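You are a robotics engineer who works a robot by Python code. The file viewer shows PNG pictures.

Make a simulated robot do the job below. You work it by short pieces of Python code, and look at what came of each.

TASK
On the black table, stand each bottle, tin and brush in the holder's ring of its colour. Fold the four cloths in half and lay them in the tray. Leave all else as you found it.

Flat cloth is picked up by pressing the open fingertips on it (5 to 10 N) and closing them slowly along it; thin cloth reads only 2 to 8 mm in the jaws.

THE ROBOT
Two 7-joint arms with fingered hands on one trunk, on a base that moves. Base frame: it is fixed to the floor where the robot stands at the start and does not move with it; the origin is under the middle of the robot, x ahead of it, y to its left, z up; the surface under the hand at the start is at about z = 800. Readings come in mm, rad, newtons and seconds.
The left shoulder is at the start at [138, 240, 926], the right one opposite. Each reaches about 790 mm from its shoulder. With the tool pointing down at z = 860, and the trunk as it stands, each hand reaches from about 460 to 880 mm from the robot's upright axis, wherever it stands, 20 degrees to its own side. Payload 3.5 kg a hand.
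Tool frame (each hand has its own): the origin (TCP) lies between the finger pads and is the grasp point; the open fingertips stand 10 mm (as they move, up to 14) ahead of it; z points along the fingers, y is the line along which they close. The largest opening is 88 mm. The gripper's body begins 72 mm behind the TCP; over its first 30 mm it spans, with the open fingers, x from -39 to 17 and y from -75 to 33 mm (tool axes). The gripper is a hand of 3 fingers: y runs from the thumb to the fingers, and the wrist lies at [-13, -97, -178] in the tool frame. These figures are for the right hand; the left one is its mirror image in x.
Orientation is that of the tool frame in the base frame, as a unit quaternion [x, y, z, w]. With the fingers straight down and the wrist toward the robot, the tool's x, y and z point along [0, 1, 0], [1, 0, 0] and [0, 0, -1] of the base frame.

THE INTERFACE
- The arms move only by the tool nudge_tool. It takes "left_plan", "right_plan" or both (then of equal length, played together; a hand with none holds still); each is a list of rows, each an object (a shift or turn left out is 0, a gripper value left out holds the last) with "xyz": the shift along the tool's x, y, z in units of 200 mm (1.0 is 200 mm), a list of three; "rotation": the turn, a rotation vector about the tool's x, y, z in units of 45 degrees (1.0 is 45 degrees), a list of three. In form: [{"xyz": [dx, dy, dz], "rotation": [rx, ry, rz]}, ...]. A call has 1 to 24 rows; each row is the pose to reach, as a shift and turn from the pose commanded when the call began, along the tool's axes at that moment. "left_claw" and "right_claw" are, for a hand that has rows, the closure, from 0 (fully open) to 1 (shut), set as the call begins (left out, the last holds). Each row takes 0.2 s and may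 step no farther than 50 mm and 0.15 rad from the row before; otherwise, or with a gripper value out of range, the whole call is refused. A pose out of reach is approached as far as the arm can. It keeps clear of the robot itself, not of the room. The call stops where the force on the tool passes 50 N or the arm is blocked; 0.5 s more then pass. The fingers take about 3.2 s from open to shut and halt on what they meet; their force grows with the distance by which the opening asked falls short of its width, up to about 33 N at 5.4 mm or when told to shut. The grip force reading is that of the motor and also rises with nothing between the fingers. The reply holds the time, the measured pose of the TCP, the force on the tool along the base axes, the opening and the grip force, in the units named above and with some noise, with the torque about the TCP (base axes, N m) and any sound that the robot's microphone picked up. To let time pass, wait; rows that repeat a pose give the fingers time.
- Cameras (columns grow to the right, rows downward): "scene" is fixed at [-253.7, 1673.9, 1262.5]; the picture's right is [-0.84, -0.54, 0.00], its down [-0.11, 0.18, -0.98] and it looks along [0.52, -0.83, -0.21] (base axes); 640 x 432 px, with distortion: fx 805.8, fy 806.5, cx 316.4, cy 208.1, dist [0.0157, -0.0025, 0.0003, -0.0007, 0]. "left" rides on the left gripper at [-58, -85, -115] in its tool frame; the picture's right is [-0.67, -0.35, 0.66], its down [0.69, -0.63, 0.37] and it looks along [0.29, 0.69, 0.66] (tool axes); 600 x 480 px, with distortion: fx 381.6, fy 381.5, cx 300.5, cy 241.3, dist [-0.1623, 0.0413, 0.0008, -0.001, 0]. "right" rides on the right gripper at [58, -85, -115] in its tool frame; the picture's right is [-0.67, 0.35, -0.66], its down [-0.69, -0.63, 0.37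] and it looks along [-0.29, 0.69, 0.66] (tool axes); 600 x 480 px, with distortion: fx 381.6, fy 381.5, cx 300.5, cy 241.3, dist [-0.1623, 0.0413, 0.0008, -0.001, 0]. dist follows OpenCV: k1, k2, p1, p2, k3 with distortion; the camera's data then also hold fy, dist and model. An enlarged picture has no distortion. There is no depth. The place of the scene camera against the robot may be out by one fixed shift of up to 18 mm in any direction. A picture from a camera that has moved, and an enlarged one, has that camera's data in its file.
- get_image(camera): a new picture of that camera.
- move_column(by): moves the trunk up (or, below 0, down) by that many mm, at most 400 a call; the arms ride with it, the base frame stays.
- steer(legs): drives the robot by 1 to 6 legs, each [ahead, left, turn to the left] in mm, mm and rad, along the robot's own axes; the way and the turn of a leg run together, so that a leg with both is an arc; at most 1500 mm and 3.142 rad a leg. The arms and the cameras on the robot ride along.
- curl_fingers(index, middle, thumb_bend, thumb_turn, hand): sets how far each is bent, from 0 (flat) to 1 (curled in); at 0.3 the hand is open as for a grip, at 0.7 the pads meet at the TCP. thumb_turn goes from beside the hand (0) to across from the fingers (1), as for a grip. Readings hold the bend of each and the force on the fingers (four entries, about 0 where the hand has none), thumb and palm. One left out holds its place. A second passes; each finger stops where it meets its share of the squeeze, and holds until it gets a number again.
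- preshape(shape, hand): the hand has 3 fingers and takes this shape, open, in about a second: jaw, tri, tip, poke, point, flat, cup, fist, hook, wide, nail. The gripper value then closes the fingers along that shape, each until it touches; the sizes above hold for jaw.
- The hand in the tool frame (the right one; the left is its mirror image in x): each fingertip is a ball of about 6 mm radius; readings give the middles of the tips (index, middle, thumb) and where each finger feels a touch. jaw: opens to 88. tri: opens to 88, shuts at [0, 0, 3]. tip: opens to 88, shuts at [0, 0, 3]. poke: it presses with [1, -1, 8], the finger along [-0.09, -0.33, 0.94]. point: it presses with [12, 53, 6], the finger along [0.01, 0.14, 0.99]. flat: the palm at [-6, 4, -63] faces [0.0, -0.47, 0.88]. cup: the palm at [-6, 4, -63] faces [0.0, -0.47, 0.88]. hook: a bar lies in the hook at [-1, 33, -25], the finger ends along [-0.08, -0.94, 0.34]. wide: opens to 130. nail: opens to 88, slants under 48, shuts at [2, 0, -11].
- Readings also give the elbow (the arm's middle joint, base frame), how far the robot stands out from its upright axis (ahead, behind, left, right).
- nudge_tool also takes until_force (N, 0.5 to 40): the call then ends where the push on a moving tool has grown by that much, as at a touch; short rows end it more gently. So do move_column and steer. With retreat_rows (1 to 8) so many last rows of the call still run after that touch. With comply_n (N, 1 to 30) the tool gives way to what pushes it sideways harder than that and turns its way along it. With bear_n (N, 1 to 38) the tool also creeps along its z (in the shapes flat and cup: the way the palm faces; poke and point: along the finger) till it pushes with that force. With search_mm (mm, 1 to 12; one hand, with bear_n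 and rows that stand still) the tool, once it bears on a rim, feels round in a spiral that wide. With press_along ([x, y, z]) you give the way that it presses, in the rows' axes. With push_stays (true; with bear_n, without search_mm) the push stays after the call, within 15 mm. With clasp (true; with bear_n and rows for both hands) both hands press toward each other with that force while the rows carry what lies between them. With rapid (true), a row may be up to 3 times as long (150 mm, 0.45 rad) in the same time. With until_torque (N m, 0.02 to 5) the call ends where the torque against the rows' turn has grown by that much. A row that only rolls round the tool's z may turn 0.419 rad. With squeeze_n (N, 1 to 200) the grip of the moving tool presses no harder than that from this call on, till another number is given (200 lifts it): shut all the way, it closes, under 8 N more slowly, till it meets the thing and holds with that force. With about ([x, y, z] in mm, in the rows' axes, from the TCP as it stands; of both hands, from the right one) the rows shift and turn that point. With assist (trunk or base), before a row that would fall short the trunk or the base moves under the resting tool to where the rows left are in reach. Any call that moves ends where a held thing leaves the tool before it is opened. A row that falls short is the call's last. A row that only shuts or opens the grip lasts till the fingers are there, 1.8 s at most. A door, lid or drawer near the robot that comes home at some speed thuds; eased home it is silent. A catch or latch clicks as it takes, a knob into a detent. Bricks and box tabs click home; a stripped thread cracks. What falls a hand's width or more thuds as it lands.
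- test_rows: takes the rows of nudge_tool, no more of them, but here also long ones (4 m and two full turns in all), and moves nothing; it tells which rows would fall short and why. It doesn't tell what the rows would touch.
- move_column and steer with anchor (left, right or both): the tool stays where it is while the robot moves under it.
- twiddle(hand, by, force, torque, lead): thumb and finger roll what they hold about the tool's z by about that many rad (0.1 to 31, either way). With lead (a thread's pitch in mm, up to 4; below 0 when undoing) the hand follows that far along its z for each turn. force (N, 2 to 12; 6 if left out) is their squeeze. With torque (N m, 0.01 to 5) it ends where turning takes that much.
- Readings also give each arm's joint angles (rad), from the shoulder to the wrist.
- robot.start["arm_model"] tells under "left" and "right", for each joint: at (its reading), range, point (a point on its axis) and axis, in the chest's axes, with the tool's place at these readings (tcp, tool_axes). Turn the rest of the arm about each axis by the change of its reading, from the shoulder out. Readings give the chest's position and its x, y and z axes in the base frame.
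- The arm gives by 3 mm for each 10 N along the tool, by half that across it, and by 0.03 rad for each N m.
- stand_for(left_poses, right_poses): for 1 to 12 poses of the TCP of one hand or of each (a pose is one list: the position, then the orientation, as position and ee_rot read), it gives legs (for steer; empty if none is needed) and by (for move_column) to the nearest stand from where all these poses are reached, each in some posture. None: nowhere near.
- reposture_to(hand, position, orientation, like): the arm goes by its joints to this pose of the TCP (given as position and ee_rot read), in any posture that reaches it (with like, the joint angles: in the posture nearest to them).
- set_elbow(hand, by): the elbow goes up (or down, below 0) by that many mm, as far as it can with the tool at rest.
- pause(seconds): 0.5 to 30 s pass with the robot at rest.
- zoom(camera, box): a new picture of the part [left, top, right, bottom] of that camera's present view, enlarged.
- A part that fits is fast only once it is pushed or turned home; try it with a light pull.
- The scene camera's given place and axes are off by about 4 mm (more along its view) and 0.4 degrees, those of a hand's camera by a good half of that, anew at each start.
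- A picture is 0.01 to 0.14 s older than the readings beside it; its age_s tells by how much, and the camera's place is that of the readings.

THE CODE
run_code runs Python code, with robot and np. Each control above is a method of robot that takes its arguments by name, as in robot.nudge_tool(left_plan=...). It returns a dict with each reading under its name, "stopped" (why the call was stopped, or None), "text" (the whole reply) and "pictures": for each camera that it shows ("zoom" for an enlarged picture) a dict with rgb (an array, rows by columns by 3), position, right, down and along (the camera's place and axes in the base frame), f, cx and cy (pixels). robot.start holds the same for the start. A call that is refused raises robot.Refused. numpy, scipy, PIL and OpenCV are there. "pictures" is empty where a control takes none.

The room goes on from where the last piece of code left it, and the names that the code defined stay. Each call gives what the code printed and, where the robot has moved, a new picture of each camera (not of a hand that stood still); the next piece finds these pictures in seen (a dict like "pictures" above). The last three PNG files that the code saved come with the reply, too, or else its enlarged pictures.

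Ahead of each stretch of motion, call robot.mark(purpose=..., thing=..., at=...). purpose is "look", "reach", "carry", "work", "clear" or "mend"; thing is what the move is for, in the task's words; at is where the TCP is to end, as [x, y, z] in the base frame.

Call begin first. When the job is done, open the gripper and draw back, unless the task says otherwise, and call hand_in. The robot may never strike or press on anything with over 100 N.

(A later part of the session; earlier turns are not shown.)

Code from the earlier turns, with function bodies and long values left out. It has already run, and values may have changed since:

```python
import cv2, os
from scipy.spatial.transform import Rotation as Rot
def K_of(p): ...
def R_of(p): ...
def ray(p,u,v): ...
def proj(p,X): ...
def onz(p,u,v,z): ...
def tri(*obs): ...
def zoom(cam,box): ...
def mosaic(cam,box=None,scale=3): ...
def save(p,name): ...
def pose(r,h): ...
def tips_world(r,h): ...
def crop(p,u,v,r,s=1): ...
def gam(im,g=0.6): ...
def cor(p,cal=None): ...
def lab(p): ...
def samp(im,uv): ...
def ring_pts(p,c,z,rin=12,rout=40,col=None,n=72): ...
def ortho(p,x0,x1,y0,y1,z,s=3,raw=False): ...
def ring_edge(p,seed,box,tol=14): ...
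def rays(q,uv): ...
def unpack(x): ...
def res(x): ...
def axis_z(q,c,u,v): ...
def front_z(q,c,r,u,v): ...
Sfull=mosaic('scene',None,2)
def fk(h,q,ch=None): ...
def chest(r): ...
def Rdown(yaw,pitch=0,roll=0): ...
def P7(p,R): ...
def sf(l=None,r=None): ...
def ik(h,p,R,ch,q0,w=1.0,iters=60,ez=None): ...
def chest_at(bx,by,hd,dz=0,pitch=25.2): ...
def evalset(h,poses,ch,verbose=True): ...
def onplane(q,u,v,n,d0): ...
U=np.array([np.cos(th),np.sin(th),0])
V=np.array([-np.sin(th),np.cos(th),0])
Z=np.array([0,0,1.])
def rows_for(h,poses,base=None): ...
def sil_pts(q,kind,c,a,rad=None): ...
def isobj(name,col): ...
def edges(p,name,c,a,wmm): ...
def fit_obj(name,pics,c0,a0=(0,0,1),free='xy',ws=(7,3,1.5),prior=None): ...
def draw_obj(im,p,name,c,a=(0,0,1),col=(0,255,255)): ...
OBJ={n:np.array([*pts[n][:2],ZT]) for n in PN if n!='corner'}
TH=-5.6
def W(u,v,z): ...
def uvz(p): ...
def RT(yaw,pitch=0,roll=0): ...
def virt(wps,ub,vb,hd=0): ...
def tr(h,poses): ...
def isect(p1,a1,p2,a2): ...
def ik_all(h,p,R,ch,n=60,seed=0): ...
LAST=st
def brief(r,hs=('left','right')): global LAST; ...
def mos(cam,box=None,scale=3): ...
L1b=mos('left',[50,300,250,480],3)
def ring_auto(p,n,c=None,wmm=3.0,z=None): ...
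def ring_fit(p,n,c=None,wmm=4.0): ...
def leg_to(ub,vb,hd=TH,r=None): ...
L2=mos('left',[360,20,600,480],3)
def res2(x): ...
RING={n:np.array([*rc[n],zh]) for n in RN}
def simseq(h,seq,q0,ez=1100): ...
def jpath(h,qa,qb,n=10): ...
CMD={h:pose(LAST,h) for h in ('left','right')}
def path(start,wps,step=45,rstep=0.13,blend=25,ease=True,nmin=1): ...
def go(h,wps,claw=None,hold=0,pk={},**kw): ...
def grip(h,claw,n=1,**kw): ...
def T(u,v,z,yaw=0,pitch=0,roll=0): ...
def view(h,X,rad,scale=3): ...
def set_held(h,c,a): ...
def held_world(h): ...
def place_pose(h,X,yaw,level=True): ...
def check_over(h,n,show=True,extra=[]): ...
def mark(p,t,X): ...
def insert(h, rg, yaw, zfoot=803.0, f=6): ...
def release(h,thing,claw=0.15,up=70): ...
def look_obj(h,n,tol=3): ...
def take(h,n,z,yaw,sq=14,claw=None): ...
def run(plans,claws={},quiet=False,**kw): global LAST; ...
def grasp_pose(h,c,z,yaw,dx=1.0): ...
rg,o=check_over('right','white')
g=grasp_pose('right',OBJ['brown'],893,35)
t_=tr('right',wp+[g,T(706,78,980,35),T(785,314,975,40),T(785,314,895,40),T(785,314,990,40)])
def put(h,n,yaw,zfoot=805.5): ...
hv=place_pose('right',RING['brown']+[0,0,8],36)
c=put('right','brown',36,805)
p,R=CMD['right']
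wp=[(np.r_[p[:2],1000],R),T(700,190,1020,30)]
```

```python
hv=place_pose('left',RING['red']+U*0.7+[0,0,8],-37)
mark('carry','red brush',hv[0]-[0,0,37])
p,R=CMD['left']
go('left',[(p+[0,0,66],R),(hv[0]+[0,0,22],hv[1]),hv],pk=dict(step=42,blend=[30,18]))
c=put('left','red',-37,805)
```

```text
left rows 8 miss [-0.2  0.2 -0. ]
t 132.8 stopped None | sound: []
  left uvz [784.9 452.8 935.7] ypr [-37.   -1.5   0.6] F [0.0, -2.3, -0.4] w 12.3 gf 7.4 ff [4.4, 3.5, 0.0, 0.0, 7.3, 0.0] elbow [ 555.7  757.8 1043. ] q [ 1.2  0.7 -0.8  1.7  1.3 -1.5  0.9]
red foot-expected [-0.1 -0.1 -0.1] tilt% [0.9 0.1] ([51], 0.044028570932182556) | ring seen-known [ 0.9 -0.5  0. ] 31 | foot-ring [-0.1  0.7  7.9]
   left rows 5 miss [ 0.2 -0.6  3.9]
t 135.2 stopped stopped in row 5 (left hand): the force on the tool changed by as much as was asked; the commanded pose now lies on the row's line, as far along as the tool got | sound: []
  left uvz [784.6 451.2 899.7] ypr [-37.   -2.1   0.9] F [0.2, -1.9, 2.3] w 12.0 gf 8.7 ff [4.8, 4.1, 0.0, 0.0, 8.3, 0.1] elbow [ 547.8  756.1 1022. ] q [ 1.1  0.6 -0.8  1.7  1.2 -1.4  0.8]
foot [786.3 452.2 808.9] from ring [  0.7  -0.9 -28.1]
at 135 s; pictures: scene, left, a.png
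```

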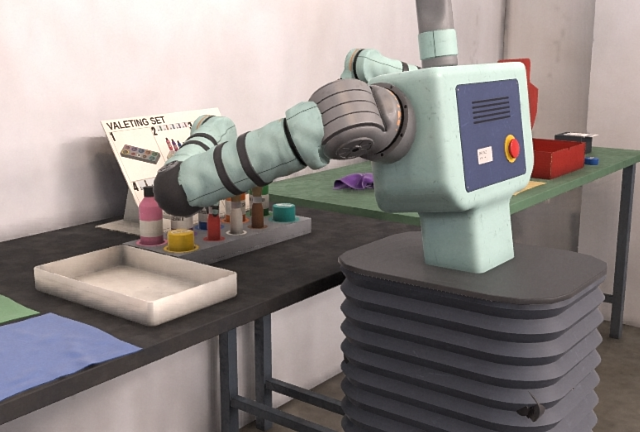

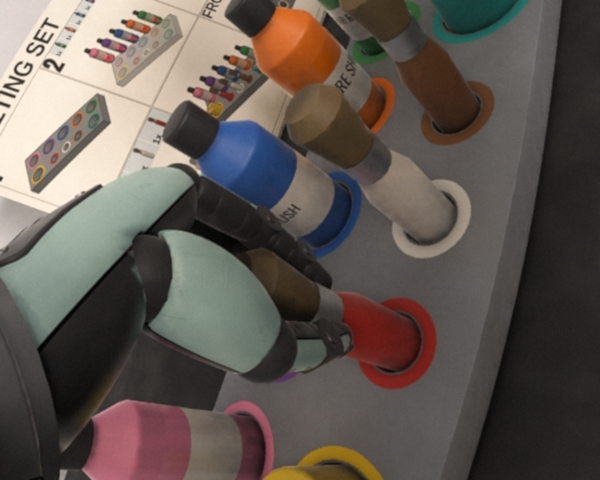

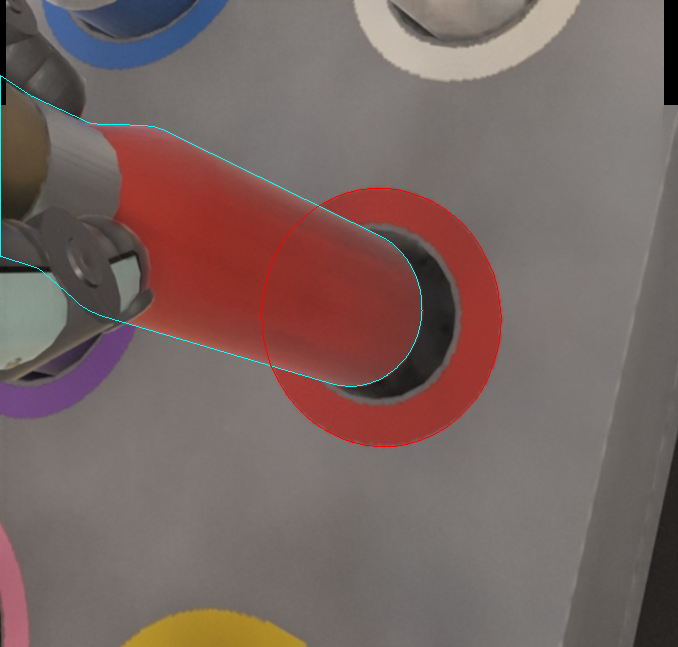

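```python
def orthoT(p,u0,u1,v0,v1,z,s=2):
    q=cor(p); us=np.arange(u1,u0,-1/s); vs=np.arange(v1,v0,-1/s)
    A,B=np.meshgrid(us,vs,indexing='ij'); P=A.reshape(-1,1)*U+B.reshape(-1,1)*V+z*Z
    uv=proj(q,P); cs=((P-q['position'])@q['along'])/np.linalg.norm(P-q['position'],axis=1); uv[cs<0.55]=-10
    uv=uv.reshape(*A.shape,2).astype(np.float32); return cv2.remap(p['rgb'],uv[...,0],uv[...,1],cv2.INTER_LINEAR)
def gridT(im,u0,u1,v0,v1,s,st_=50):
    im=im.copy()
    for u in range(int(np.ceil(u0/st_))*st_,int(u1),st_):
        y=int((u1-u)*s); cv2.line(im,(0,y),(12,y),(255,255,0),1); cv2.putText(im,str(u),(14,y+4),0,0.4,(255,255,0),1)
        for v in range(int(np.ceil(v0/st_))*st_,int(v1),st_): cv2.drawMarker(im,(int((v1-v)*s),y),(255,0,0),cv2.MARKER_CROSS,5,1)
    for v in range(int(np.ceil(v0/st_))*st_,int(v1),st_): cv2.putText(im,str(v),(int((v1-v)*s)-14,12),0,0.4,(255,255,0),1)
    return im
Sfull['cam']='scene'
a=gridT(orthoT(L2,520,900,590,870,847,2),520,900,590,870,2); b=gridT(orthoT(Sfull,520,900,590,870,847,2),520,900,590,870,2)
save(np.hstack([a,b]),'a.png')
ch0=chest(LAST); bx,by,ba=LAST['robot x, y, heading']; Rb0=Rot.from_euler('z',ba).as_matrix()
CHREL=(Rb0.T@(ch0[0]-[bx,by,0]),Rb0.T@ch0[1])
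def chestT(ub,vb,hd):
    R=Rot.from_euler('z',TH+hd,degrees=True).as_matrix(); return W(ub,vb,0)+R@CHREL[0],R@CHREL[1]
def segd(a0,a1,b0,b1):
    t=np.linspace(0,1,15)[:,None]; return np.linalg.norm((a0+t*(a1-a0))[:,None]-(b0+t*(b1-b0))[None],axis=2).min()
for ub,vb,hd in [(222,780,0),(205,850,-15),(195,900,-28),(195,960,-28)]:
    chh=chestT(ub,vb,hd); print('==',ub,vb,hd)
    q={'left':LAST['left_joint angles'],'right':LAST['right_joint angles']}
    for yaw,vc,z in [(hd,880,990),(-60,870,990),(-90,850,975),(-90,800,915),(-90,690,820),(-90,680,900)]:
        PP={}
        for h,sg in (('left',1),('right',-1)):
            R=RT(yaw); p=W(710,vc,z)+sg*105*R[:,0]
            q[h],e,er,P=ik(h,p,R,chh,q[h],ez=1100); PP[h]=P
            print(h,yaw,vc,z,'err %.0f'%e,np.round(q[h],1),'elbow',uvz(P[3]),end=' | ')
        print('gap %.0f'%segd(PP['left'][3],PP['left'][5],PP['right'][3],PP['right'][5]))
```

```text
== 222 780 0
left 0 880 990 err 0 [ 1.1  1.2 -0.7  2.2  1.6 -1.9  1.7] elbow [ 484.7 1245.6 1100.1] | right 0 880 990 err 0 [ 1.5  0.6 -1.   1.9  1.6 -2.2  2.2] elbow [ 590.5  483.9 1100. ] | gap 235
left -60 870 990 err 0 [ 1.3  0.9 -0.8  1.5  2.  -1.4  0.1] elbow [ 542.4 1182.7 1098.9] | right -60 870 990 err 0 [ 2.6  0.1 -2.1  1.7  2.7 -1.5  3. ] elbow [ 472.2  697.1 1356.8] | gap 219
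left -90 850 975 err 0 [ 1.4  0.6 -0.8  1.1  2.2 -1.7 -0.4] elbow [ 585.1 1091.4 1099.8] | right -90 850 975 err 28 [ 2.7  0.  -2.2  1.6  2.8 -1.4  3. ] elbow [ 465.7  716.9 1346. ] | gap 171
left -90 800 915 err 0 [ 1.5  0.5 -1.1  1.   2.2 -1.4 -0.6] elbow [ 591.2 1060.  1095.3] | right -90 800 915 err 18 [ 2.6 -0.  -2.4  1.7  2.8 -1.2  3. ] elbow [ 477.2  725.6 1324.9] | gap 164
left -90 690 820 err 3 [ 1.6  0.  -1.5  0.3  2.6 -1.2 -1. ] elbow [ 572.1  909.8 1073.7] | right -90 690 820 err 26 [ 2.4 -0.1 -2.5  1.8  2.8 -0.9  3. ] elbow [ 508.2  729.6 1273.6] | gap 106
left -90 680 900 err 0 [ 1.7  0.1 -1.4  0.5  2.5 -1.3 -0.7] elbow [ 586.4  928.1 1116.2] | right -90 680 900 err 6 [ 2.6  0.  -2.5  1.9  2.8 -1.   3. ] elbow [ 481.7  710.1 1335.8] | gap 126
== 205 850 -15
left -15 880 990 err 0 [ 0.9  1.3 -0.5  2.2  1.6 -1.7  1.5] elbow [ 539.9 1276.7 1100.2] | right -15 880 990 err 0 [ 1.5  0.4 -1.   1.8  1.6 -2.3  2.3] elbow [ 505.2  524.  1100.1] | gap 235
left -60 870 990 err 0 [ 1.1  1.1 -0.7  1.7  1.9 -1.4  0.3] elbow [ 583.3 1225.8 1099.3] | right -60 870 990 err 0 [ 2.5  0.2 -1.9  1.6  2.4 -1.6  3. ] elbow [ 456.5  680.3 1328.5] | gap 232
left -90 850 975 err 0 [ 1.3  0.9 -0.8  1.3  2.2 -1.5 -0.3] elbow [ 623.5 1141.7 1099.1] | right -90 850 975 err 15 [ 2.6 -0.1 -2.2  1.4  2.8 -1.5  3. ] elbow [ 427.2  748.6 1324.7] | gap 191
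left -90 800 915 err 0 [ 1.4  0.8 -1.1  1.2  2.2 -1.3 -0.4] elbow [ 631.5 1106.7 1097.6] | right -90 800 915 err 6 [ 2.6 -0.1 -2.3  1.5  2.8 -1.4  3. ] elbow [ 439.9  752.9 1301.4] | gap 182
left -90 690 820 err 0 [ 1.5  0.3 -1.4  0.6  2.4 -1.  -0.7] elbow [ 617.7  967.8 1073.6] | right -90 690 820 err 3 [ 2.3 -0.1 -2.5  1.6  2.6 -1.   3. ] elbow [ 477.7  723.6 1254.2] | gap 159
left -90 680 900 err 0 [ 1.5  0.4 -1.2  0.7  2.2 -1.2 -0.5] elbow [ 628.6  981.9 1107.9] | right -90 680 900 err 0 [ 2.5  0.1 -2.5  1.7  2.6 -1.1  3. ] elbow [ 457.6  696.3 1318.5] | gap 170
== 195 900 -28
left -28 880 990 err 0 [ 0.5  1.4 -0.2  2.2  1.6 -1.6  1.3] elbow [ 577.3 1289.2 1100.1] | right -28 880 990 err 0 [ 1.6  0.2 -1.   1.6  1.6 -2.3  2.4] elbow [ 438.2  574.9 1100.1] | gap 235
left -60 870 990 err 0 [ 0.8  1.3 -0.4  1.8  1.8 -1.4  0.5] elbow [ 612.5 1247.4 1099.7] | right -60 870 990 err 0 [ 2.2  0.1 -1.6  1.5  2.2 -2.   3. ] elbow [ 433.8  656.1 1266. ] | gap 235
left -90 850 975 err 0 [ 1.1  1.1 -0.7  1.5  2.1 -1.5 -0.2] elbow [ 652.8 1168.3 1098.8] | right -90 850 975 err 5 [ 2.6 -0.2 -2.1  1.2  2.8 -1.7  3. ] elbow [ 397.6  774.4 1293.2] | gap 196
left -90 800 915 err 0 [ 1.2  1.  -1.   1.4  2.1 -1.2 -0.3] elbow [ 662.6 1131.9 1098.1] | right -90 800 915 err 0 [ 2.5 -0.2 -2.2  1.3  2.8 -1.5  3. ] elbow [ 412.7  761.6 1271.7] | gap 193
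left -90 690 820 err 0 [ 1.4  0.6 -1.4  0.9  2.3 -0.9 -0.6] elbow [ 658.4 1002.4 1084. ] | right -90 690 820 err 0 [ 2.2 -0.1 -2.4  1.4  2.4 -1.2  3. ] elbow [ 443.2  696.7 1226.2] | gap 190
left -90 680 900 err 0 [ 1.5  0.7 -1.2  1.   2.1 -1.1 -0.4] elbow [ 664.3 1011.5 1106.5] | right -90 680 900 err 0 [ 2.3  0.1 -2.3  1.5  2.4 -1.4  3. ] elbow [ 426.   667.3 1284.9] | gap 194
== 195 960 -28
left -28 880 990 err 0 [ 0.9  1.3 -0.5  2.1  1.6 -1.7  1.5] elbow [ 616.7 1301.4 1100.2] | right -28 880 990 err 0 [ 1.5  0.3 -1.   1.7  1.6 -2.2  2.2] elbow [ 419.6  585.7 1100. ] | gap 235
left -60 870 990 err 0 [ 1.   1.2 -0.6  1.8  1.8 -1.4  0.6] elbow [ 638.9 1262.5 1099.7] | right -60 870 990 err 0 [ 2.1  0.3 -1.6  1.6  2.1 -2.   3. ] elbow [ 430.4  653.4 1254.4] | gap 235
left -90 850 975 err 0 [ 1.2  1.  -0.8  1.4  2.1 -1.4 -0.1] elbow [ 665.3 1177.6 1099. ] | right -90 850 975 err 0 [ 2.6 -0.1 -2.1  1.3  2.8 -1.6  3. ] elbow [ 400.6  802.2 1310.4] | gap 194
left -90 800 915 err 0 [ 1.3  0.8 -1.   1.2  2.1 -1.2 -0.3] elbow [ 668.7 1136.1 1097.7] | right -90 800 915 err 0 [ 2.4 -0.  -2.2  1.4  2.6 -1.5  3. ] elbow [ 419.8  774.  1287. ] | gap 196
left -90 690 820 err 1 [ 1.5  0.2 -1.   0.2  2.1 -1.1 -0.8] elbow [ 603.8  953.3 1071.3] | right -90 690 820 err 0 [ 2.2  0.1 -2.4  1.5  2.2 -1.2  3. ] elbow [ 444.4  705.5 1230.3] | gap 148
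left -90 680 900 err 4 [ 1.6  0.2 -1.   0.1  2.2 -1.3 -0.7] elbow [ 600.5  935.2 1117.8] | right -90 680 900 err 0 [ 2.3  0.3 -2.2  1.6  2.2 -1.4  3. ] elbow [ 422.5  667.3 1282. ] | gap 138
at 135 s; pictures: a.png
```

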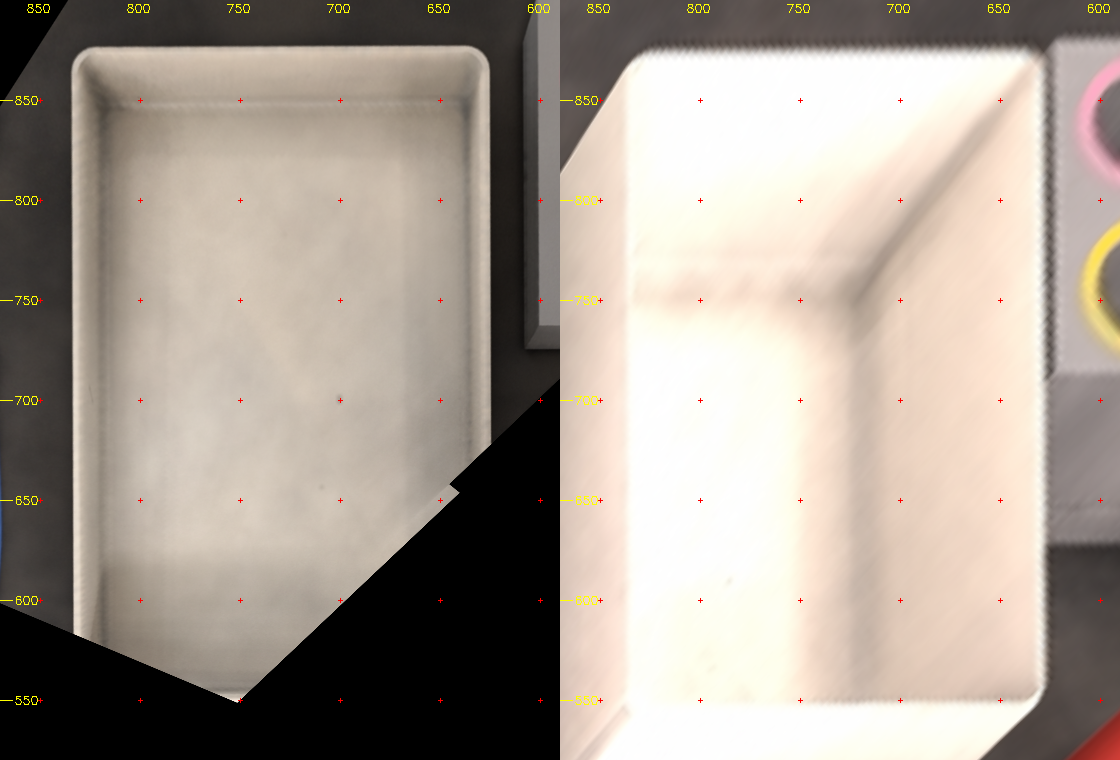

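```python
def pair(u,v,z,yaw,half=103):
    R=RT(yaw); c=W(u,v,z); return {'left':(c+half*R[:,0],R),'right':(c-half*R[:,0],R)}
def simpair(chh,seq,q,ez=1120):
    for w in seq:
        pp=pair(*w); PP={}
        for h in ('left','right'):
            q[h],e,er,P=ik(h,*pp[h],chh,q[h],ez=ez); PP[h]=P
            print(h[0],w if h=='left' else '','err %.0f'%e,np.round(q[h],1),'elb',uvz(P[3]).round(),end=' | ')
        print('gap %.0f'%segd(PP['left'][3],PP['left'][5],PP['right'][3],PP['right'][5]))
q={'left':LAST['left_joint angles'],'right':[1.3,0.9,-1.1,2.1,-2.6,1.8,-2.2]}
print('pick');simpair(chestT(220,1015,0),[(625,1015,950,0),(625,1015,812,0),(890,1015,950,0),(890,1015,812,0),(800,1015,990,0),(710,1015,990,0)],q)
for b in [(212,770,-12),(200,830,-22)]:
    print(b);simpair(chestT(*b),[(700,800,1000,b[2]),(705,820,1000,-45),(711,830,990,-70),(711,830,985,-90),(711,805,915,-90),(711,690,820,-90),(711,680,900,-90),(711,750,960,-50),(650,780,960,b[2])],q)
```

```text
pick
l (625, 1015, 950, 0) err 0 [ 1.4  1.  -1.2  2.4  1.6 -2.1  2.4] elb [ 544. 1418. 1120.] | r  err 0 [ 1.6  1.  -1.4  2.4 -2.8  1.8 -1.9] elb [ 551.  618. 1184.] | gap 231
l (625, 1015, 812, 0) err 0 [ 1.5  0.9 -1.8  2.3  1.  -1.6  2.5] elb [ 563. 1385. 1120.] | r  err 2 [ 2.1  0.5 -2.4  2.2 -2.8  1.2 -0.8] elb [ 583.  787. 1251.] | gap 223
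l (890, 1015, 950, 0) err 0 [ 1.5  0.7 -1.1  1.2  1.4 -1.4  1.4] elb [ 585. 1329. 1122.] | r  err 0 [ 1.9  0.7 -1.9  1.2 -2.   0.9 -2.2] elb [ 585.  727. 1226.] | gap 232
l (890, 1015, 812, 0) err 0 [ 1.6  0.6 -1.7  1.1  1.3 -0.9  1.5] elb [ 592. 1294. 1115.] | r  err 0 [ 1.6  0.5 -1.8  1.1 -2.2  0.8 -2.1] elb [ 595.  740. 1123.] | gap 231
l (800, 1015, 990, 0) err 0 [ 1.4  0.8 -1.   1.7  1.5 -1.8  1.7] elb [ 566. 1379. 1121.] | r  err 0 [ 1.5  0.8 -1.1  1.7 -2.8  1.7 -2.5] elb [ 569.  648. 1130.] | gap 231
l (710, 1015, 990, 0) err 0 [ 1.4  0.9 -1.   2.1  1.6 -2.   2. ] elb [ 551. 1407. 1120.] | r  err 0 [ 1.4  0.9 -1.1  2.1 -2.8  1.9 -2.4] elb [ 554.  620. 1136.] | gap 231
(212, 770, -12)
l (700, 800, 1000, -12) err 0 [ 1.   1.3 -0.6  2.2  1.6 -1.8  1.7] elb [ 541. 1201. 1120.] | r  err 0 [ 1.7  0.6 -1.2  1.9 -2.8  2.  -2.2] elb [ 523.  426. 1171.] | gap 231
l (705, 820, 1000, -45) err 0 [ 1.1  1.3 -0.7  1.9  1.8 -1.4  0.6] elb [ 548. 1194. 1120.] | r  err 0 [ 1.9  0.3 -1.4  1.7 -2.8  2.5 -1.8] elb [ 535.  522. 1208.] | gap 231
l (711, 830, 990, -70) err 0 [ 1.2  1.1 -0.8  1.6  2.1 -1.4 -0. ] elb [ 580. 1155. 1119.] | r  err 0 [ 2.   0.  -1.4  1.4 -2.8  2.7 -1.6] elb [ 527.  599. 1201.] | gap 207
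l (711, 830, 985, -90) err 0 [ 1.3  1.  -0.9  1.3  2.3 -1.5 -0.4] elb [ 607. 1107. 1119.] | r  err 0 [ 2.1 -0.1 -1.4  1.  -2.7  2.8 -1.5] elb [ 506.  656. 1197.] | gap 150
l (711, 805, 915, -90) err 0 [ 1.4  1.  -1.2  1.3  2.3 -1.2 -0.6] elb [ 613. 1093. 1117.] | r  err 0 [ 1.8 -0.1 -1.4  1.1 -2.8  2.8 -1.4] elb [ 521.  629. 1141.] | gap 155
l (711, 690, 820, -90) err 0 [ 1.5  0.6 -1.6  0.9  2.6 -0.9 -0.8] elb [ 633.  971. 1104.] | r  err 0 [ 1.7  0.2 -1.7  1.5 -2.5  2.3 -0.9] elb [ 537.  529. 1111.] | gap 171
l (711, 680, 900, -90) err 0 [ 1.6  0.6 -1.4  1.   2.4 -1.1 -0.6] elb [ 636.  986. 1127.] | r  err 0 [ 1.7  0.3 -1.5  1.6 -2.8  2.7 -1.2] elb [ 539.  501. 1137.] | gap 173
l (711, 750, 960, -50) err 0 [ 1.3  1.1 -1.   1.8  1.7 -1.2  0.6] elb [ 588. 1144. 1126.] | r  err 0 [ 1.8  0.4 -1.5  1.9 -2.8  2.4 -1.6] elb [ 532.  469. 1190.] | gap 231
l (650, 780, 960, -12) err 0 [ 1.1  1.3 -0.8  2.4  1.5 -1.8  1.9] elb [ 544. 1198. 1121.] | r  err 0 [ 1.7  0.7 -1.4  2.1 -2.8  2.  -1.9] elb [ 514.  403. 1177.] | gap 231
(200, 830, -22)
l (700, 800, 1000, -22) err 0 [ 0.9  1.4 -0.5  2.2  1.6 -1.7  1.5] elb [ 584. 1216. 1120.] | r  err 0 [ 1.7  0.5 -1.2  1.8 -2.8  2.  -2.2] elb [ 459.  463. 1169.] | gap 231
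l (705, 820, 1000, -45) err 0 [ 0.9  1.4 -0.5  2.   1.7 -1.4  0.8] elb [ 583. 1217. 1120.] | r  err 0 [ 1.9  0.3 -1.3  1.7 -2.8  2.3 -1.9] elb [ 477.  531. 1200.] | gap 231
l (711, 830, 990, -70) err 0 [ 1.1  1.3 -0.7  1.7  2.  -1.3  0.1] elb [ 610. 1182. 1119.] | r  err 0 [ 2.   0.  -1.4  1.4 -2.8  2.6 -1.7] elb [ 480.  610. 1199.] | gap 220
l (711, 830, 985, -90) err 0 [ 1.2  1.1 -0.8  1.4  2.3 -1.4 -0.3] elb [ 634. 1135. 1119.] | r  err 0 [ 2.  -0.2 -1.4  1.  -2.8  2.8 -1.6] elb [ 470.  670. 1192.] | gap 172
l (711, 805, 915, -90) err 0 [ 1.3  1.1 -1.1  1.4  2.2 -1.2 -0.4] elb [ 640. 1119. 1118.] | r  err 0 [ 1.8 -0.1 -1.4  1.1 -2.8  2.7 -1.5] elb [ 478.  645. 1143.] | gap 176
l (711, 690, 820, -90) err 0 [ 1.5  0.7 -1.6  1.   2.5 -0.8 -0.7] elb [ 655.  991. 1105.] | r  err 0 [ 1.7  0.1 -1.7  1.4 -2.6  2.2 -1.1] elb [ 480.  550. 1113.] | gap 186
l (711, 680, 900, -90) err 0 [ 1.5  0.7 -1.4  1.1  2.3 -1.  -0.4] elb [ 658. 1004. 1126.] | r  err 0 [ 1.7  0.3 -1.5  1.5 -2.8  2.6 -1.4] elb [ 478.  522. 1141.] | gap 188
l (711, 750, 960, -50) err 0 [ 1.2  1.2 -1.   1.8  1.6 -1.2  0.8] elb [ 622. 1162. 1128.] | r  err 0 [ 1.8  0.4 -1.4  1.8 -2.8  2.3 -1.8] elb [ 466.  482. 1182.] | gap 231
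l (650, 780, 960, -22) err 0 [ 1.   1.4 -0.8  2.4  1.5 -1.7  1.8] elb [ 589. 1210. 1121.] | r  err 0 [ 1.7  0.6 -1.4  2.  -2.8  2.  -2. ] elb [ 444.  433. 1170.] | gap 231
at 135 s; pictures: none, as the robot has not moved
```

```python
def pairB(uc,v,z,half=103,yl=-90,yr=90): return {'left':T(uc+half,v,z,yl),'right':T(uc-half,v,z,yr)}
def simB(chh,seq,q,ez=1100):
    for w in seq:
        pp=pairB(*w); PP={}
        for h in ('left','right'):
            q[h],e,er,P=ik(h,*pp[h],chh,q[h],ez=ez); PP[h]=P
            print(h[0],w if h=='left' else '','err %.0f'%e,np.round(q[h],1),'elb',uvz(P[3]).round(),end=' | ')
        print('gap %.0f'%segd(PP['left'][3],PP['left'][5],PP['right'][3],PP['right'][5]))
q={h:LAST[h+'_joint angles'] for h in ('left','right')}
for b in [(215,790,-10),(220,770,0)]:
    print(b);simB(chestT(*b),[(625,1015,960),(625,1015,812),(625,1015,990),(700,850,990),(700,805,915),(700,690,820),(700,680,900)],q)
print('green');simB(chestT(222,965,0),[(888,1015,812,103,-90,90),(718,1015,812),(718,1015,990)],q)
print('yellow');simB(chestT(222,1130,0),[(625,1308,812),(625,1308,990)],q)
```

```text
(215, 790, -10)
l (625, 1015, 960) err 0 [ 0.8  1.3 -0.5  1.7  2.4 -1.6 -0.5] elb [ 495. 1256. 1101.] | r  err 0 [ 1.6 -0.1 -1.2  1.5  1.7 -1.3  0.5] elb [ 533.  633. 1100.] | gap 272
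l (625, 1015, 812) err 0 [ 0.9  1.3 -1.   1.6  2.4 -1.1 -1. ] elb [ 508. 1246. 1092.] | r  err 0 [ 1.7 -0.1 -1.7  1.3  1.6 -0.6  0.3] elb [ 526.  653. 1100.] | gap 272
l (625, 1015, 990) err 0 [ 0.8  1.3 -0.4  1.7  2.5 -1.7 -0.4] elb [ 499. 1254. 1105.] | r  err 0 [ 1.6 -0.1 -1.   1.5  1.7 -1.4  0.5] elb [ 531.  639. 1100.] | gap 272
l (700, 850, 990) err 0 [ 1.3  0.9 -0.7  1.4  2.3 -1.6 -0.3] elb [ 602. 1127. 1099.] | r  err 0 [ 1.5  0.4 -1.   1.8  1.9 -1.4  0.2] elb [ 541.  482. 1100.] | gap 281
l (700, 805, 915) err 0 [ 1.3  0.8 -1.1  1.3  2.2 -1.3 -0.4] elb [ 611. 1104. 1098.] | r  err 0 [ 1.5  0.6 -1.3  1.8  1.9 -1.1  0. ] elb [ 526.  433. 1100.] | gap 283
l (700, 690, 820) err 0 [ 1.5  0.5 -1.5  0.9  2.4 -0.9 -0.7] elb [ 625.  982. 1087.] | r  err 0 [ 1.4  0.9 -1.5  1.9  1.9 -0.8 -0.4] elb [ 482.  357. 1099.] | gap 283
l (700, 680, 900) err 0 [ 1.5  0.5 -1.2  1.   2.2 -1.1 -0.4] elb [ 629.  993. 1106.] | r  err 0 [ 1.3  0.9 -1.2  2.   2.  -1.1 -0.3] elb [ 464.  336. 1100.] | gap 283
(220, 770, 0)
l (625, 1015, 960) err 0 [ 1.1  1.2 -0.7  1.5  2.5 -1.6 -0.6] elb [ 484. 1235. 1103.] | r  err 0 [ 1.6  0.  -1.2  1.6  1.6 -1.3  0.6] elb [ 576.  636. 1100.] | gap 264
l (625, 1015, 812) err 0 [ 1.2  1.1 -1.3  1.4  2.5 -1.1 -1.1] elb [ 496. 1222. 1092.] | r  err 0 [ 1.7 -0.  -1.7  1.4  1.4 -0.7  0.6] elb [ 568.  655. 1100.] | gap 264
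l (625, 1015, 990) err 0 [ 1.1  1.2 -0.7  1.5  2.5 -1.7 -0.5] elb [ 488. 1233. 1106.] | r  err 0 [ 1.6  0.  -1.1  1.6  1.6 -1.4  0.7] elb [ 574.  642. 1100.] | gap 264
l (700, 850, 990) err 0 [ 1.4  0.7 -0.8  1.1  2.3 -1.7 -0.4] elb [ 579. 1095. 1101.] | r  err 0 [ 1.5  0.6 -1.   1.9  1.8 -1.4  0.4] elb [ 589.  475. 1100.] | gap 274
l (700, 805, 915) err 0 [ 1.4  0.6 -1.1  1.1  2.3 -1.4 -0.5] elb [ 585. 1073. 1096.] | r  err 0 [ 1.4  0.7 -1.2  2.   1.7 -1.1  0.3] elb [ 574.  423. 1100.] | gap 278
l (700, 690, 820) err 0 [ 1.5  0.1 -1.3  0.5  2.4 -1.2 -0.9] elb [ 579.  933. 1070.] | r  err 0 [ 1.3  1.  -1.5  2.1  1.7 -0.7 -0.2] elb [ 523.  339. 1099.] | gap 274
l (700, 680, 900) err 0 [ 1.6  0.2 -1.2  0.7  2.3 -1.2 -0.6] elb [ 591.  954. 1107.] | r  err 0 [ 1.2  1.1 -1.1  2.2  1.9 -1.  -0.1] elb [ 504.  317. 1101.] | gap 280
green
l (888, 1015, 812, 103, -90, 90) err 77 [ 1.5  0.2 -1.5  0.2  2.7 -1.  -1.3] elb [ 588. 1157. 1074.] | r  err 0 [ 1.5  0.3 -1.5  0.9  2.5 -1.  -0.8] elb [ 593.  739. 1083.] | gap 209
l (718, 1015, 812) err 0 [ 1.5  0.5 -1.7  0.8  2.8 -1.1 -1.1] elb [ 593. 1229. 1094.] | r  err 0 [ 1.5  0.6 -1.6  1.8  1.6 -0.6  0.1] elb [ 588.  656. 1102.] | gap 267
l (718, 1015, 990) err 0 [ 1.5  0.6 -0.9  1.   2.3 -1.6 -0.4] elb [ 592. 1260. 1122.] | r  err 0 [ 1.4  0.6 -1.   1.9  1.9 -1.4  0.3] elb [ 584.  642. 1100.] | gap 273
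yellow
l (625, 1308, 812) err 0 [ 1.2  1.  -1.4  1.5  2.4 -1.  -0.9] elb [ 521. 1559. 1093.] | r  err 0 [ 1.6  0.2 -1.7  1.7  1.2 -0.7  0.7] elb [ 590.  952. 1100.] | gap 278
l (625, 1308, 990) err 0 [ 1.2  1.1 -0.7  1.6  2.4 -1.6 -0.3] elb [ 514. 1569. 1104.] | r  err 0 [ 1.6  0.2 -1.1  1.9  1.7 -1.4  0.7] elb [ 593.  938. 1100.] | gap 278
at 135 s; pictures: none, as the robot has not moved
```

```python
def base_now():
    x,y,a=LAST['robot x, y, heading']; return np.array([x,y,0.]),Rot.from_euler('z',a).as_matrix()
def before_drive(P,ub,vb,hd):
    o1=W(ub,vb,0);R1_=Rot.from_euler('z',TH+hd,degrees=True).as_matrix(); o0,R0_=base_now(); M=R0_@R1_.T
    return o0+M@(P[0]-o1),M@P[1]
def both(wl,wr,claws={},pk={},hold=0,**kw):
    a=path(CMD['left'],wl,**pk); b=path(CMD['right'],wr,**pk); n=max(len(a),len(b))
    a=path(CMD['left'],wl,nmin=n,**pk); b=path(CMD['right'],wr,nmin=n,**pk)
    a+=[a[-1]]*hold; b+=[b[-1]]*hold
    t_=robot.test_rows(left_plan=rows_for('left',a),right_plan=rows_for('right',b))['text'].split('\n')
    if 'every row' not in t_[0]: print(t_); raise RuntimeError('not in reach')
    return run({'left':a,'right':b},claws,**kw)
def drive(ub,vb,hd):
    o0,R0_=base_now(); r=robot.steer(legs=[leg_to(ub,vb,TH+hd)]); brief(r)
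    print('base',uvz(base_now()[0]),np.degrees(r['robot x, y, heading'][2])-TH)
    for h in ('left','right'): CMD[h]=pose(r,h)
    return r
PS=(214,785,-8)
release('left','red brush',claw=0.5,up=90)
tl=before_drive(T(670,1065,1010,-55),*PS); trr=before_drive(T(555,860,1000,65),*PS); print(uvz(tl[0]),uvz(trr[0]))
p,R=CMD['left']
mark('clear','red brush',tl[0])
both([(np.r_[p[:2],1005],R),tl],[T(640,230,1020,35),trr],pk=dict(blend=[30]))
```

```text
opened 41.8 [0.0, 0.1, 0.1, 0.0, 0.1, 0.0]
[ 630.3  755.9 1010. ] [ 544.7  537.  1000. ]
   left rows 11 miss [-1.1  0.  -1.1]
   right rows 11 miss [ 0.5 -0.2  0.1]
t 140.1 stopped None | sound: []
  left uvz [ 629.2  755.9 1008.9] ypr [-47.1  -0.3   0. ] F [1.5, -1.3, 0.5] w 42.0 gf 0.0 ff [0.1, 0.0, 0.0, 0.1, 0.0, 0.0] elbow [ 313.3  955.1 1135. ] q [ 0.1  1.6  0.2  2.1  2.2 -1.3  0.1]
  right uvz [ 545.1  536.8 1000.1] ypr [73.  0.  0.] F [-0.1, 0.5, 0.5] w 43.3 gf 0.1 ff [0.1, 0.1, 0.0, 0.0, 0.1, 0.0] elbow [ 588.7  175.3 1084. ] q [ 1.5  0.4 -1.   2.1  1.6 -1.7  1.1]
at 140 s; pictures: scene, right, left
```

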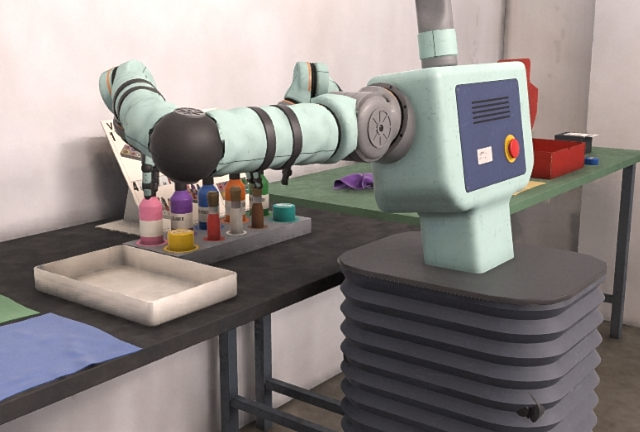

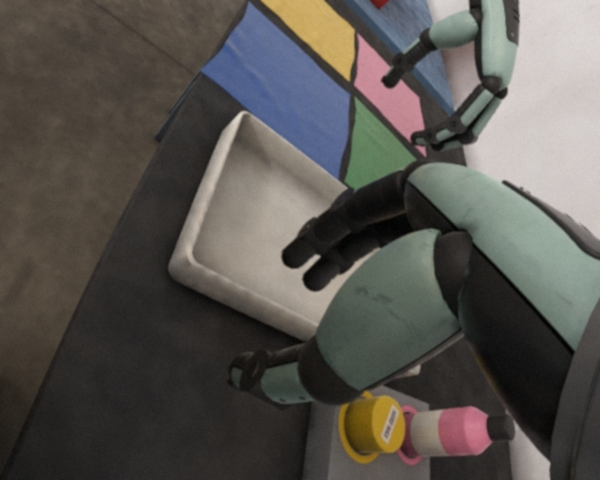

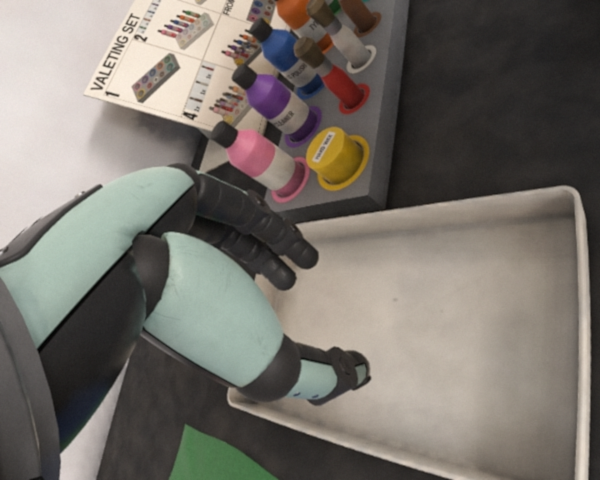

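```python
R3=mos('right',[150,0,480,340],3); L3=mos('left',[160,160,600,480],2)
Sh=mos('scene',[120,150,330,280],5); save(Sh,'c.png')
mark('reach','blue cloth',W(625,1015,812))
drive(*PS)
R4=mos('right',None,2); L4=mos('left',None,2)
bx_=(470,1050,850,1480)
ims=[gridT(orthoT(p,*bx_,804,1.1),*bx_,1.1) for p in (R3,R4,L4,L1b)]
save(np.vstack([np.hstack(ims[:2]),np.hstack(ims[2:])]),'a.png')
```

```text
t 143.1 stopped None | sound: []
  left uvz [ 666.3 1070.5 1008.9] ypr [-54.7  -0.2  -0.1] F [0.1, -2.5, 1.9] w 42.0 gf 0.2 ff [0.1, 0.0, 0.1, 0.1, 0.0, 0.0] elbow [ 380.  1309.3 1135. ] q [ 0.1  1.6  0.2  2.1  2.2 -1.3  0.1]
  right uvz [ 553.9  864.5 1000.2] ypr [65.3  0.   0. ] F [-1.2, 0.5, -0.5] w 43.3 gf 0.1 ff [0.0, 0.0, 0.0, 0.0, 0.0, 0.0] elbow [ 548.8  499.9 1084. ] q [ 1.5  0.4 -1.   2.1  1.6 -1.7  1.1]
base [211.4 788.6   0. ] -7.520733508495853
at 143 s; pictures: scene, right, left, c.png, a.png
```

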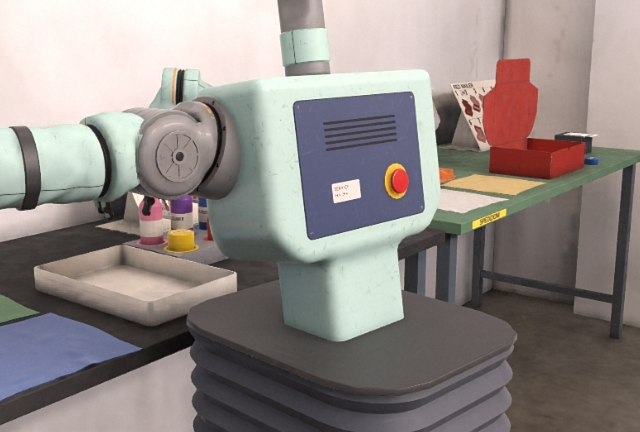

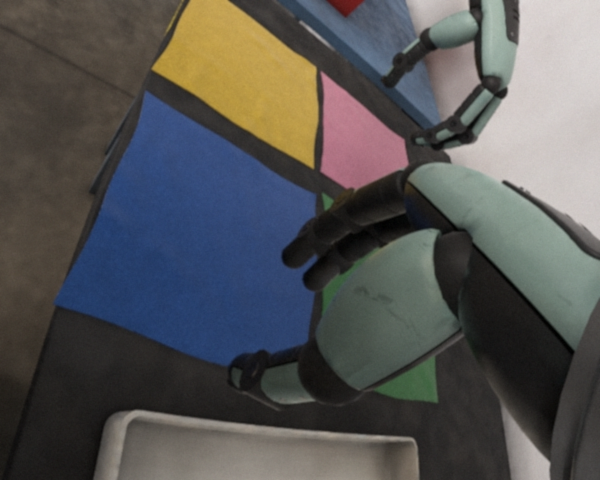

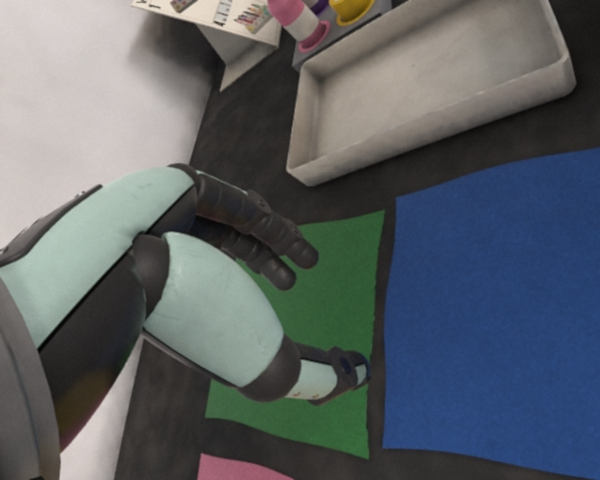

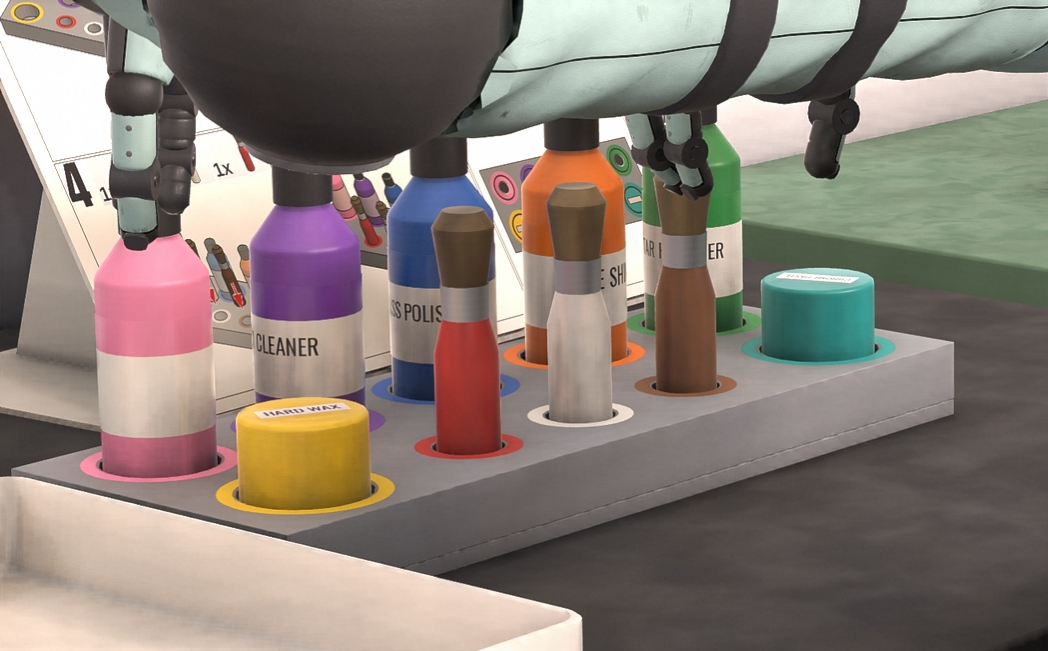

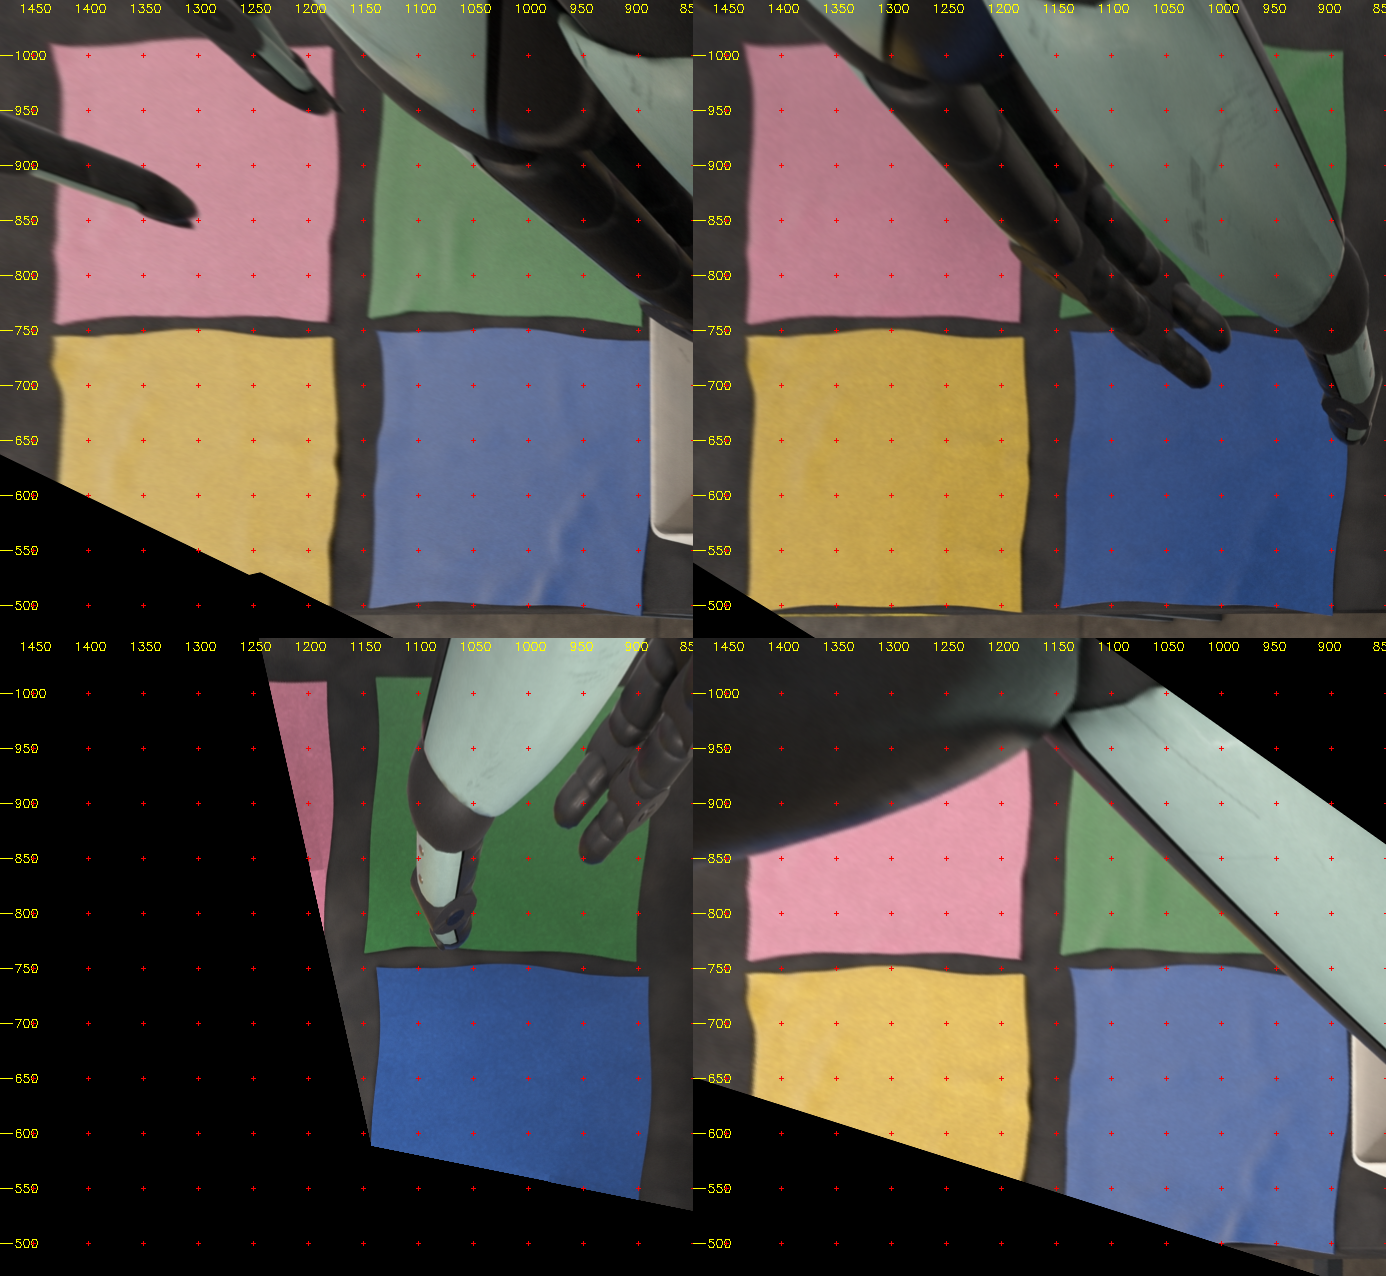

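```python
def ends(un,vn,uf,vf,z,dz_l=0):
    a=np.degrees(np.arctan2(vf-vn,uf-un))
    return T(uf,vf,z+dz_l,-90+a),T(un,vn,z,90+a)
E=(520,1020.5,726,1013)
l1,r1=ends(*E,870); l0,r0=ends(*E,819)
mark('reach','blue cloth',l0[0])
both([l1,l0],[r1,r0],claws={'left':0.42,'right':0.42},pk=dict(blend=[30],step=40))
print(LAST['left_fingertips'],LAST['right_fingertips'])
```

```text
left rows 8 miss [-0.1  0.7 -0.1]
   right rows 8 miss [ 0.2  0.2 -0.1]
t 145.2 stopped None | sound: []
  left uvz [ 725.9 1013.7  818.9] ypr [-92.1   0.1   0.2] F [-0.2, -2.1, 1.5] w 50.9 gf 0.1 ff [0.1, 0.0, 0.1, 0.0, 0.0, 0.1] elbow [ 475.8 1224.3  993. ] q [ 0.6  1.  -0.4  1.6  2.1 -1.6 -0.7]
  right uvz [ 520.2 1020.7  818.9] ypr [88.   0.1 -0.1] F [0.6, 0.6, 1.3] w 50.9 gf 0.0 ff [0.0, 0.0, 0.0, 0.0, 0.0, 0.0] elbow [ 525.2  638.3 1045. ] q [ 1.5 -0.1 -1.5  1.4  1.4 -0.9  0.4]
[[-4.4, 31.3, 4.6], [8.9, 31.9, 4.1], [0.5, -32.1, 3.0]] [[5.2, 30.9, 4.5], [-9.7, 31.5, 4.1], [-0.1, -32.6, 3.1]]
at 145 s; pictures: scene, right, left
```

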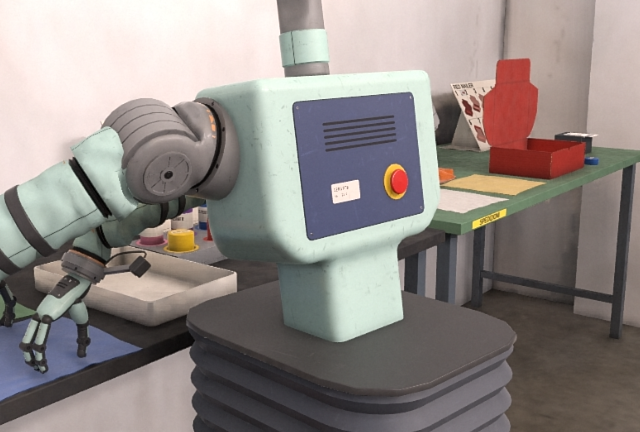

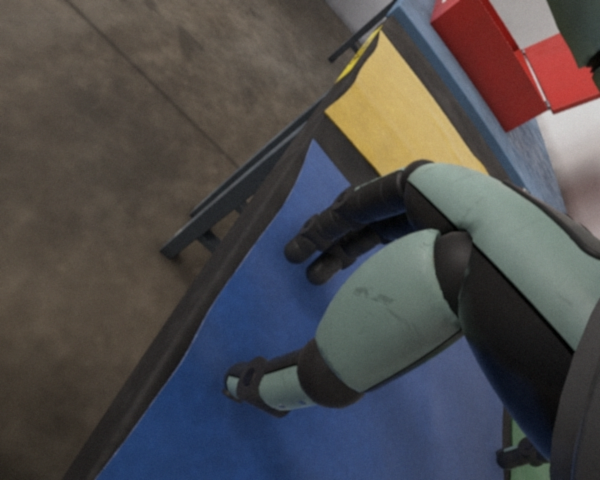

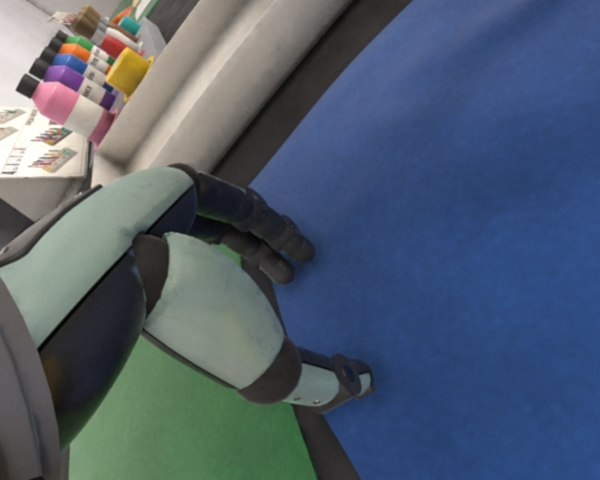

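```python
def still(n,claws={},**kw): return run({h:[CMD[h]]*n for h in ('left','right')},claws,**kw)
mark('work','blue cloth',l0[0]-[0,0,7])
r=still(5,bear_n=7)
print(LAST.get('left_touch'),LAST.get('right_touch'))
```

```text
left rows 5 miss [ 0.3  0.9 -6.9]
   right rows 5 miss [-0.   0.1 -5.8]
t 146.7 stopped None | sound: []
  left uvz [ 726.3 1013.9  812.1] ypr [-92.1   0.1   0.2] F [-1.1, -0.7, 1.2] w 50.9 gf 0.0 ff [0.0, 0.0, 0.0, 0.0, 0.0, 0.0] elbow [ 475.  1222.2  990. ] q [ 0.6  1.  -0.4  1.5  2.1 -1.6 -0.7]
  right uvz [ 520.  1020.6  813.2] ypr [88.   0.1 -0.1] F [-0.5, 0.5, 1.8] w 50.9 gf 0.1 ff [0.0, 0.0, 0.0, 0.0, 0.1, 0.1] elbow [ 524.1  639.2 1041. ] q [ 1.5 -0.1 -1.5  1.4  1.4 -0.9  0.4]
None None
at 147 s; pictures: scene, right, left
```

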